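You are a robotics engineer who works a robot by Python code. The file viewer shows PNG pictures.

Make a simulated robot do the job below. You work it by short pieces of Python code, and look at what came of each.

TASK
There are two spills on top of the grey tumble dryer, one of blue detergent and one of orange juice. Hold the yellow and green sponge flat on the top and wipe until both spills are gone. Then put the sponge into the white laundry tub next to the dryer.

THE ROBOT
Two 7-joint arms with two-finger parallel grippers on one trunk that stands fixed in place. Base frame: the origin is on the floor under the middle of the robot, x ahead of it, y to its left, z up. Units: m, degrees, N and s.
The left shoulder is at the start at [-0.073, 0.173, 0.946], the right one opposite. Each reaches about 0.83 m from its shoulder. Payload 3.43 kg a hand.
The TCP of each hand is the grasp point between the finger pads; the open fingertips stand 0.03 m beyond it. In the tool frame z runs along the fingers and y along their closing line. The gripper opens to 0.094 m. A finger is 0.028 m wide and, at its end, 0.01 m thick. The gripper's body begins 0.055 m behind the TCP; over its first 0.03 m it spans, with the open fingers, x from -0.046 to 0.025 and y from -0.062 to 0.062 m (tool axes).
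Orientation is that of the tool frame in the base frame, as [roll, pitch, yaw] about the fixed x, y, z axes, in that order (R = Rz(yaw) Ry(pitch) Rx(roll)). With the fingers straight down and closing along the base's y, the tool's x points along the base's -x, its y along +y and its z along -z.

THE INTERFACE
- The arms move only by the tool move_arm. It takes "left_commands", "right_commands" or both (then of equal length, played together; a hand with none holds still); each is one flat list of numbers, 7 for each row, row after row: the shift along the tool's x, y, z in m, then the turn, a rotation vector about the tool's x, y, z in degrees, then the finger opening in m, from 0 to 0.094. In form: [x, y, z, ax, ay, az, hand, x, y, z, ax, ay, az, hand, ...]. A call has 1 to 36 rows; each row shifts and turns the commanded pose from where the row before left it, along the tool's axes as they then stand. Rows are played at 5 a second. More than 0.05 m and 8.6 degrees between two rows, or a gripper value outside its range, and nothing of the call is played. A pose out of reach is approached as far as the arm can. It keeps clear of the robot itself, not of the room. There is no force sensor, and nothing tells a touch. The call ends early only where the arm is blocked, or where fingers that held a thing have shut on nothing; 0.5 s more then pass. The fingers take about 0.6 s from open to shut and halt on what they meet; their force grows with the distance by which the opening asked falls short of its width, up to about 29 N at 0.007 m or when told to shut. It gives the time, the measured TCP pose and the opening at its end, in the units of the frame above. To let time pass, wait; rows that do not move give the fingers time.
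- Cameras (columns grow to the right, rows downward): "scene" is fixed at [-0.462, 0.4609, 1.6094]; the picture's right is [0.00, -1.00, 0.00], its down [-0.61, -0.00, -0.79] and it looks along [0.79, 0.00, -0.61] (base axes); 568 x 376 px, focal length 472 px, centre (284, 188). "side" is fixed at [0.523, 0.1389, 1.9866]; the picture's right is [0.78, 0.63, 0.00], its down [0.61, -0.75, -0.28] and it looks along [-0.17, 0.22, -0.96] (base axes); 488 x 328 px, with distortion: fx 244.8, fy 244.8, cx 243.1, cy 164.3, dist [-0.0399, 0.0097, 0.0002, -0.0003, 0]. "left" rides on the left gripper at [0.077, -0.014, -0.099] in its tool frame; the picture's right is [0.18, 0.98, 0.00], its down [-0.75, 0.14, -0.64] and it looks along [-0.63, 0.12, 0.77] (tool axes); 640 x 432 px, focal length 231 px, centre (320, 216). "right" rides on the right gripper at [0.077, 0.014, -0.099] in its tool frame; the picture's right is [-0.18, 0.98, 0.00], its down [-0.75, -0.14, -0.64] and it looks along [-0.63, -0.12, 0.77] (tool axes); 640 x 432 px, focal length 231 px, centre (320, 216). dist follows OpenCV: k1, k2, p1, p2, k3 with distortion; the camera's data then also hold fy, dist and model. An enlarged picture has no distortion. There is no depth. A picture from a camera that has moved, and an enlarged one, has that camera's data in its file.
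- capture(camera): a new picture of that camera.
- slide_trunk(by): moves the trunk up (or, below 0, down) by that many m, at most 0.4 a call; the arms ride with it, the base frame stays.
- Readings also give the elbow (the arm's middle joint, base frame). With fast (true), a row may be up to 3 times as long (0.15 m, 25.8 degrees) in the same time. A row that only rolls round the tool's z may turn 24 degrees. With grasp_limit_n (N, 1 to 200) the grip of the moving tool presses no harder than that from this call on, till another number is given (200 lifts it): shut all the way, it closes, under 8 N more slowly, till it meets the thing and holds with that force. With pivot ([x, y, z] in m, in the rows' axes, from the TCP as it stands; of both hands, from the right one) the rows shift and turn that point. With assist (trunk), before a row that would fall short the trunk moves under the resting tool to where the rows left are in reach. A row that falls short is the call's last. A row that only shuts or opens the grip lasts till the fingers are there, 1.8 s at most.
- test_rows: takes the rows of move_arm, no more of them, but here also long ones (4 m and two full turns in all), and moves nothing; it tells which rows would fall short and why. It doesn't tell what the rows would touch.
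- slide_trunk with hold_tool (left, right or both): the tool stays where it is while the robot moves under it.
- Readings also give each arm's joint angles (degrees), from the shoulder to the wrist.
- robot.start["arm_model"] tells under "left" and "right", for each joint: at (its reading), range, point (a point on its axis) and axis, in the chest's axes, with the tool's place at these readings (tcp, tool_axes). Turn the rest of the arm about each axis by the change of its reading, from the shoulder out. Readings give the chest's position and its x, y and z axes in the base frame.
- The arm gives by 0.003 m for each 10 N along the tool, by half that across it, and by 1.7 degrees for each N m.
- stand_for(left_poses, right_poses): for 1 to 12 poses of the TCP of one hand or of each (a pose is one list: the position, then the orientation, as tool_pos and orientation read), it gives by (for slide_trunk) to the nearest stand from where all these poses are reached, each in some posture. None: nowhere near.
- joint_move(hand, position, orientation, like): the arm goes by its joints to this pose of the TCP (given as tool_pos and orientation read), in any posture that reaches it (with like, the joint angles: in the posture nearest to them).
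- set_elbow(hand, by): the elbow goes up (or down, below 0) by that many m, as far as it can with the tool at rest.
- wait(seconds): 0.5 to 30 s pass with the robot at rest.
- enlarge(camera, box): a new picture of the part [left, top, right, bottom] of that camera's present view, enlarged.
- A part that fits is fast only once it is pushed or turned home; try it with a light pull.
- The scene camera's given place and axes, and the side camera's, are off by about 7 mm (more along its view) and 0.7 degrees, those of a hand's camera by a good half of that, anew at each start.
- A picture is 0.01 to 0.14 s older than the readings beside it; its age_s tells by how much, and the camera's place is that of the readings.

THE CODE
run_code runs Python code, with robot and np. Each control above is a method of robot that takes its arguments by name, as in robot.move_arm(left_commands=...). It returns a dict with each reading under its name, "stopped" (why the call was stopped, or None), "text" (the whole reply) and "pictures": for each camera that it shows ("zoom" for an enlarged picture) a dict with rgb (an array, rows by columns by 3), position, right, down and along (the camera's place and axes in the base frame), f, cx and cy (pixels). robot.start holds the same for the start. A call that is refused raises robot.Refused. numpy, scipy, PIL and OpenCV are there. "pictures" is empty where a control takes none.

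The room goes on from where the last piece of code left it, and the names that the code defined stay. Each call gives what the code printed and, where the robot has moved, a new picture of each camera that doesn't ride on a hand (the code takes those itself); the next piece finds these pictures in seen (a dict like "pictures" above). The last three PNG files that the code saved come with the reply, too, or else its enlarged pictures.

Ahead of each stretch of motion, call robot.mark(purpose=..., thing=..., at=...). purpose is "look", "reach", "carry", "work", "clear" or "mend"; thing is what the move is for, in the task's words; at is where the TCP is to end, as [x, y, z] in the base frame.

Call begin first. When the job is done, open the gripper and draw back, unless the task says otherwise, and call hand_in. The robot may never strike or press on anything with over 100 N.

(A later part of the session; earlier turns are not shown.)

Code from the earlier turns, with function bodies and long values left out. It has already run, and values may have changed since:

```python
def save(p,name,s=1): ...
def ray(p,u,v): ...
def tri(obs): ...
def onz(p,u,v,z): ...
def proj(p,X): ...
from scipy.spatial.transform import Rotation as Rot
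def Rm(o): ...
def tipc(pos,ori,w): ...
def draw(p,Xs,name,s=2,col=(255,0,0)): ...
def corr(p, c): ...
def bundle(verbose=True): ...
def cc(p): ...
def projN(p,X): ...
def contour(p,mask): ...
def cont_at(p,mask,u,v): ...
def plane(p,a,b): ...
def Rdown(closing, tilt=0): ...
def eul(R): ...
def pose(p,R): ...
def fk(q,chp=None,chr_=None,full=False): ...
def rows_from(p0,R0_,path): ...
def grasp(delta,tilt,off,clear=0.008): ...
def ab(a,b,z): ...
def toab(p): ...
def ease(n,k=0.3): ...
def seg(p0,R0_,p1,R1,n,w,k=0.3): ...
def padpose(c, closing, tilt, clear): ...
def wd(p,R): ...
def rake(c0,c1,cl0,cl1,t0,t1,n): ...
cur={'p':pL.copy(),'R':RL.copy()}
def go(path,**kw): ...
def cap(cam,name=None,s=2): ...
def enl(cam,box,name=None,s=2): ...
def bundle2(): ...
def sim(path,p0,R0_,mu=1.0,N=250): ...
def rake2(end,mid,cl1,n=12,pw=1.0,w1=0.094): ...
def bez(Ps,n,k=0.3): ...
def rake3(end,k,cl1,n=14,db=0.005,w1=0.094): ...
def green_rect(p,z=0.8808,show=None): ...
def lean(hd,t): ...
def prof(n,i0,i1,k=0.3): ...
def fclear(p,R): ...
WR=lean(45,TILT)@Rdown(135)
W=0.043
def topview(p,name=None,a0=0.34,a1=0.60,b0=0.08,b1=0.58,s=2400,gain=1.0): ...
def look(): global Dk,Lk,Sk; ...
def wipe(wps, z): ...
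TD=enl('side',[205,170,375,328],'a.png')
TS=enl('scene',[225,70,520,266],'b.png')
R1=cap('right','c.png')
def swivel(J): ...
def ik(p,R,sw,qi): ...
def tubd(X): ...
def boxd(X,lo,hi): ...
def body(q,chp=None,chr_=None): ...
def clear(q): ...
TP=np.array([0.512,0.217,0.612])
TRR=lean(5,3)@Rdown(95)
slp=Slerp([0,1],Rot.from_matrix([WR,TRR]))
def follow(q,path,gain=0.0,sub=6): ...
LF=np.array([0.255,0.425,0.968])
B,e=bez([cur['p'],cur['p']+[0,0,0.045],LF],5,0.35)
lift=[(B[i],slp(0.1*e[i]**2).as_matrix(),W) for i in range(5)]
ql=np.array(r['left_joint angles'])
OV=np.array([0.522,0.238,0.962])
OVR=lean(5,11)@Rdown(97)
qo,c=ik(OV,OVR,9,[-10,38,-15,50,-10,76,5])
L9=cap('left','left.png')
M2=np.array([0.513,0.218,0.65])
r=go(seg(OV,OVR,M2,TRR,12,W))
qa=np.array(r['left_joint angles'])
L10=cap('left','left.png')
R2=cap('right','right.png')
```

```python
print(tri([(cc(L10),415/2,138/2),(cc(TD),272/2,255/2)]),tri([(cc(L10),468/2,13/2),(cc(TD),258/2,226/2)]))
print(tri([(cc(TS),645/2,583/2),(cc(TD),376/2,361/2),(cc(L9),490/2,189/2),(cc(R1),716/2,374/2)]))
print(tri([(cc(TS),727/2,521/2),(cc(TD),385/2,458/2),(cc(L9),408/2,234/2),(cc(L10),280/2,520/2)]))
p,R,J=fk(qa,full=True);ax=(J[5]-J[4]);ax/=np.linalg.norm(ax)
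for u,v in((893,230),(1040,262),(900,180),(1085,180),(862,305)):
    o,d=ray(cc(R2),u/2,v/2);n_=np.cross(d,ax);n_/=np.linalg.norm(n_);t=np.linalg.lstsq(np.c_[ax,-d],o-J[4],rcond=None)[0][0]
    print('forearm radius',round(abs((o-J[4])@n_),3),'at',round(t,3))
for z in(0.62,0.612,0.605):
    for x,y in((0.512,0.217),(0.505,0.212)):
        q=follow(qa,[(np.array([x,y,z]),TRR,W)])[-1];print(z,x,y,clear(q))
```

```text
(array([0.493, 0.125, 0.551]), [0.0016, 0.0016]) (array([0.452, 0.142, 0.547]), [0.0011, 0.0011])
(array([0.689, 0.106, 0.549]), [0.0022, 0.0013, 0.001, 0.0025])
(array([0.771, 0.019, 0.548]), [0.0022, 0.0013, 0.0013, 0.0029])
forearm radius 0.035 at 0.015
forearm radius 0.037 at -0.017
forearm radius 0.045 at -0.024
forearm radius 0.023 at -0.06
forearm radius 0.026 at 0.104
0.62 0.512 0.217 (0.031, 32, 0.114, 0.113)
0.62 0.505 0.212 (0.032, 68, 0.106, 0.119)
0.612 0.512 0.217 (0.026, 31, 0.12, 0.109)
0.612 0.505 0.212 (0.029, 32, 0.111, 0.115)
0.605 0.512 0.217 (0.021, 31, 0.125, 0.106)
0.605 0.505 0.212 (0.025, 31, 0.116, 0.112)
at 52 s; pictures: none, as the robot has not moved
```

```python
TP=np.array([0.506,0.212,0.603])
robot.mark(purpose='carry',thing='yellow and green sponge, into the white laundry tub',at=TP.tolist())
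r=go(seg(cur['p'],TRR,TP,TRR,4,W)+[(TP,TRR,0.085)])
L11=cap('left','left.png')
```

```text
time: 53.6
left_tool_pos: [0.5064, 0.2132, 0.6024]
left_orientation: [180.0, 2.9, -174.8]
left_width: 0.0849
left_joint angles: [-1.5, 67.7, -14.8, 52.3, -7.6, 46.5, 5.0]
left_elbow: [0.2481, 0.2058, 0.9737]
right_tool_pos: [0.2951, 0.0363, 1.1537]
right_orientation: [180.0, 0.0, -180.0]
right_width: 0.0942
right_joint angles: [-46.0, 27.7, 9.9, 49.3, -26.3, 112.1, 45.3]
right_elbow: [0.0955, -0.1401, 1.2193]
left joints allow a turn about the tool's z of: [200.0, -190.0]
trunk travel left (down, up): [-0.224, 0.111]
chest position: [-0.1037, 0.0014, 0.9507]
chest axes: [[0.9846, 0.0, -0.1749], [0.0, 1.0, 0.0], [0.1749, 0.0, 0.9846]]
stopped None err [ 0.     0.001 -0.001] [-0.009  0.1    0.2  ]
at 54 s; pictures: scene, side, left.png
```

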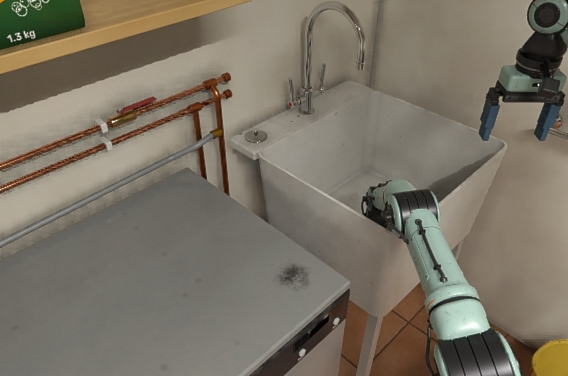

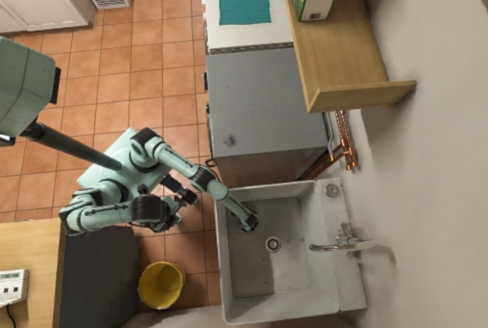

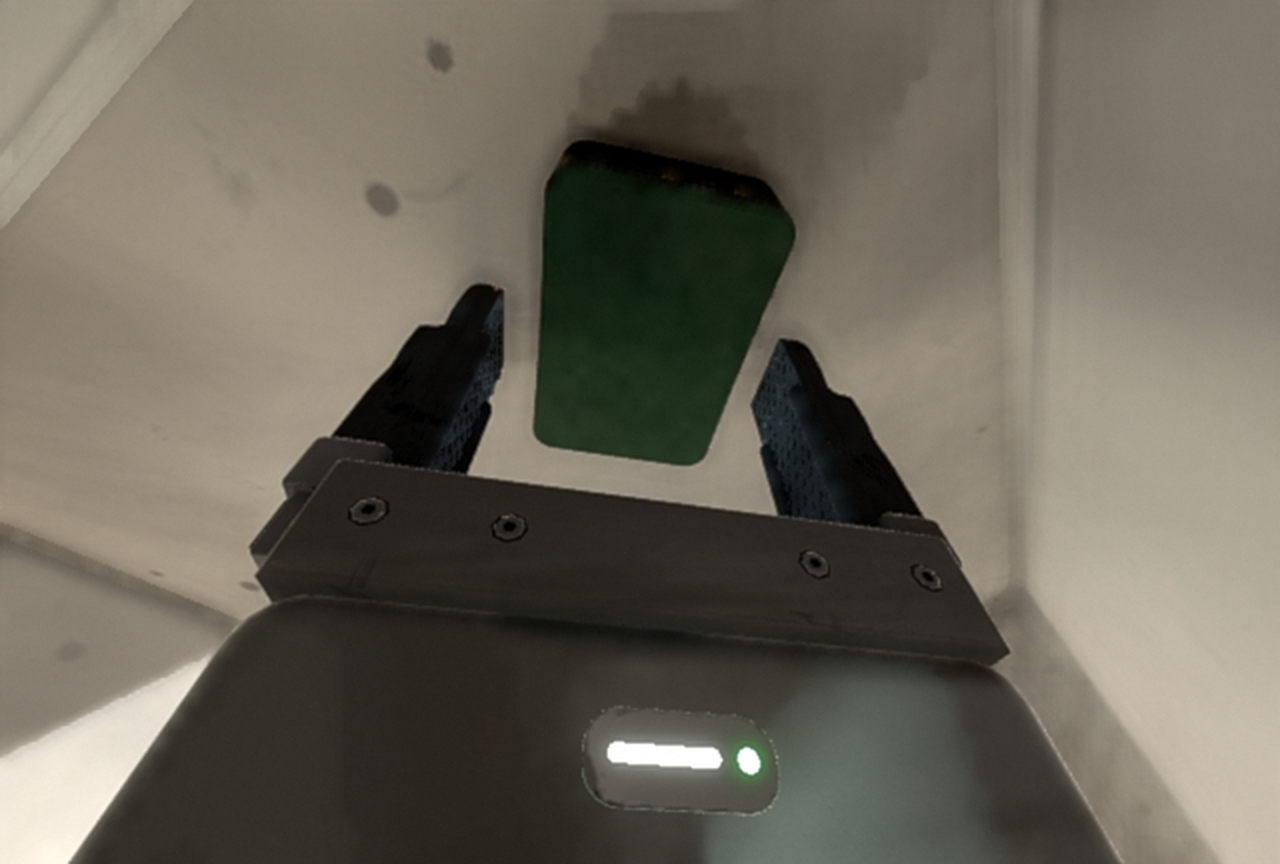

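```python
END=np.array([0.518,0.24,0.965])
robot.mark(purpose='clear',thing='yellow and green sponge',at=END.tolist())
r=go(seg(cur['p'],TRR,END,OVR,12,0.094))
enl('side',[195,45,335,165],'a.png');enl('scene',[60,200,360,376],'b.png');cap('left','left.png');
```

```text
time: 56.7
left_tool_pos: [0.5173, 0.2393, 0.9664]
left_orientation: [-179.6, 10.8, -172.9]
left_width: 0.0939
left_joint angles: [-12.9, 36.4, -16.7, 46.4, -10.5, 77.2, 5.0]
left_elbow: [0.1808, 0.2194, 1.1408]
right_tool_pos: [0.2951, 0.0363, 1.1537]
right_orientation: [180.0, 0.0, -180.0]
right_width: 0.0942
right_joint angles: [-46.0, 27.7, 9.9, 49.3, -26.3, 112.1, 45.3]
right_elbow: [0.0955, -0.1401, 1.2193]
left joints allow a turn about the tool's z of: [190.0, -180.0]
trunk travel left (down, up): [-0.224, 0.111]
chest position: [-0.1037, 0.0014, 0.9507]
chest axes: [[0.9846, 0.0, -0.1749], [0.0, 1.0, 0.0], [0.1749, 0.0, 0.9846]]
stopped None err [-0.001 -0.001  0.001] [-0.035  0.19   0.06 ]
at 57 s; pictures: scene, side, a.png, b.png, left.png
```

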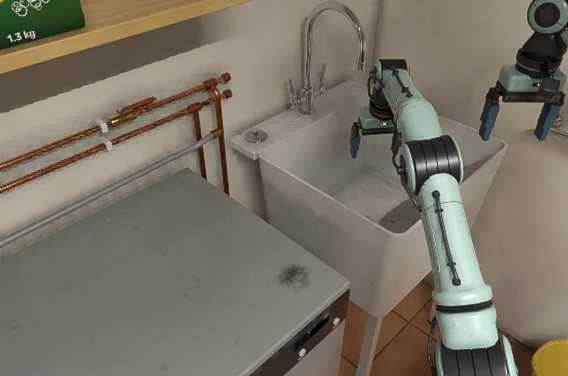

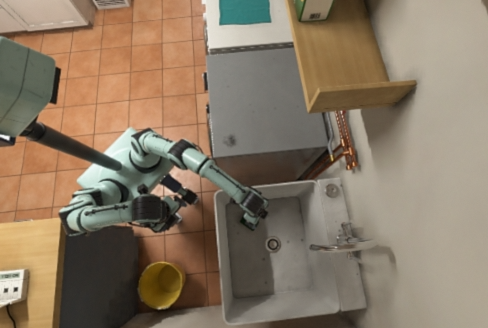

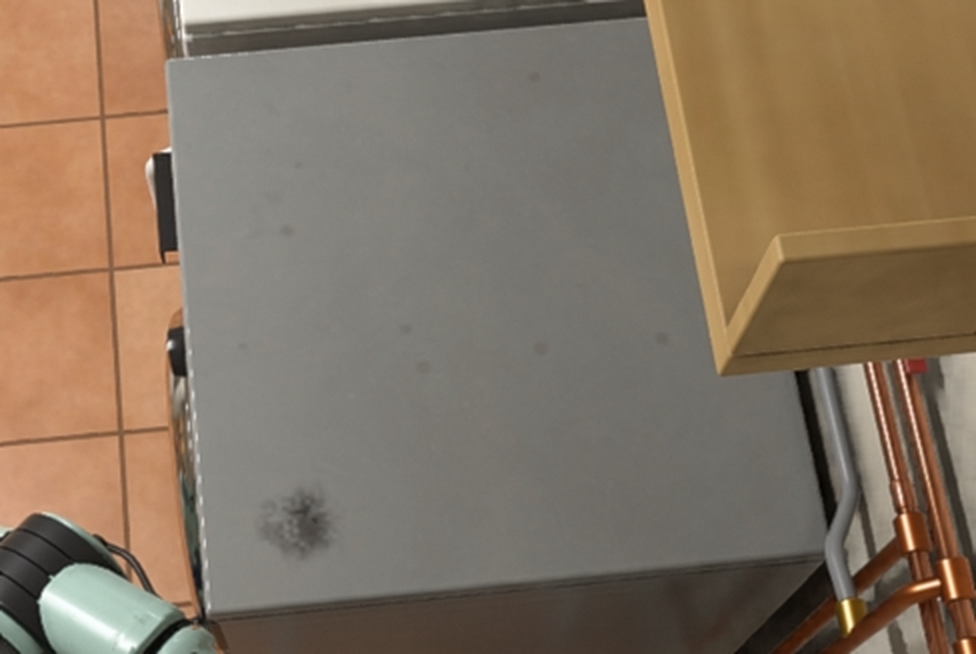

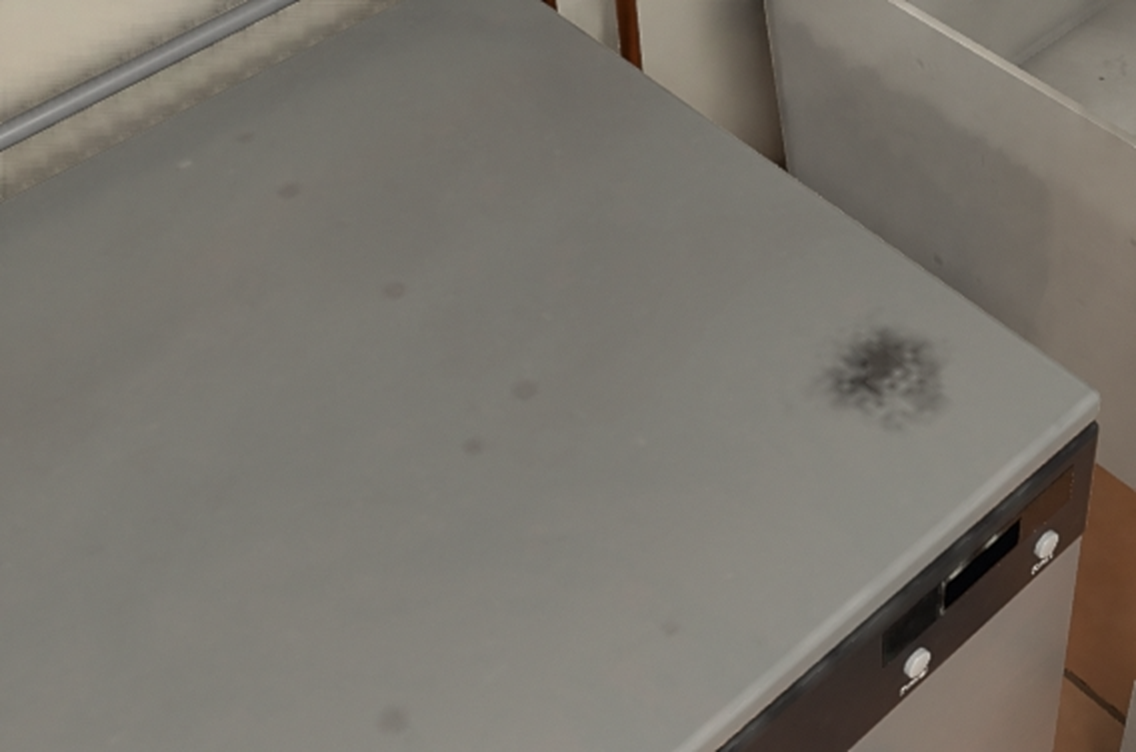

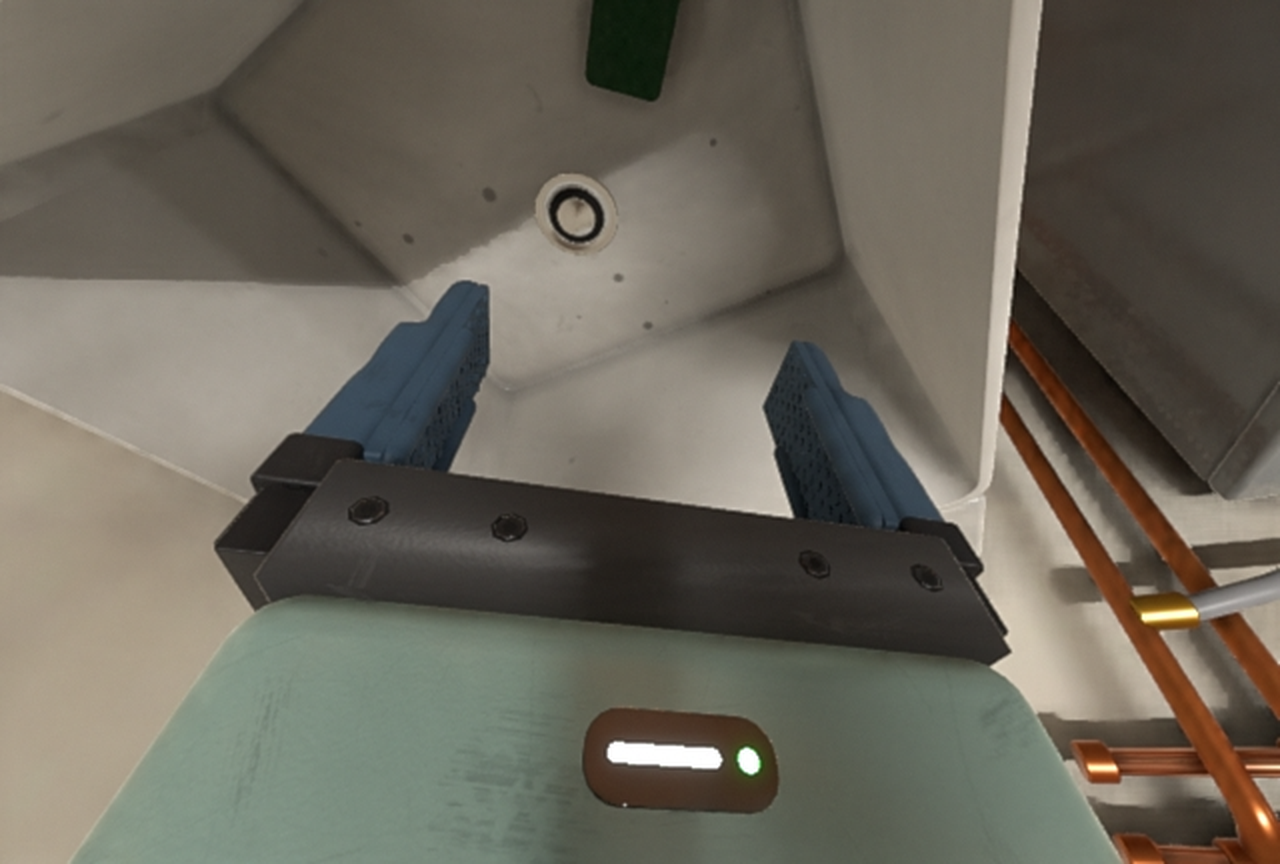

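Request:
hand_in()

```text
Handed in.
```

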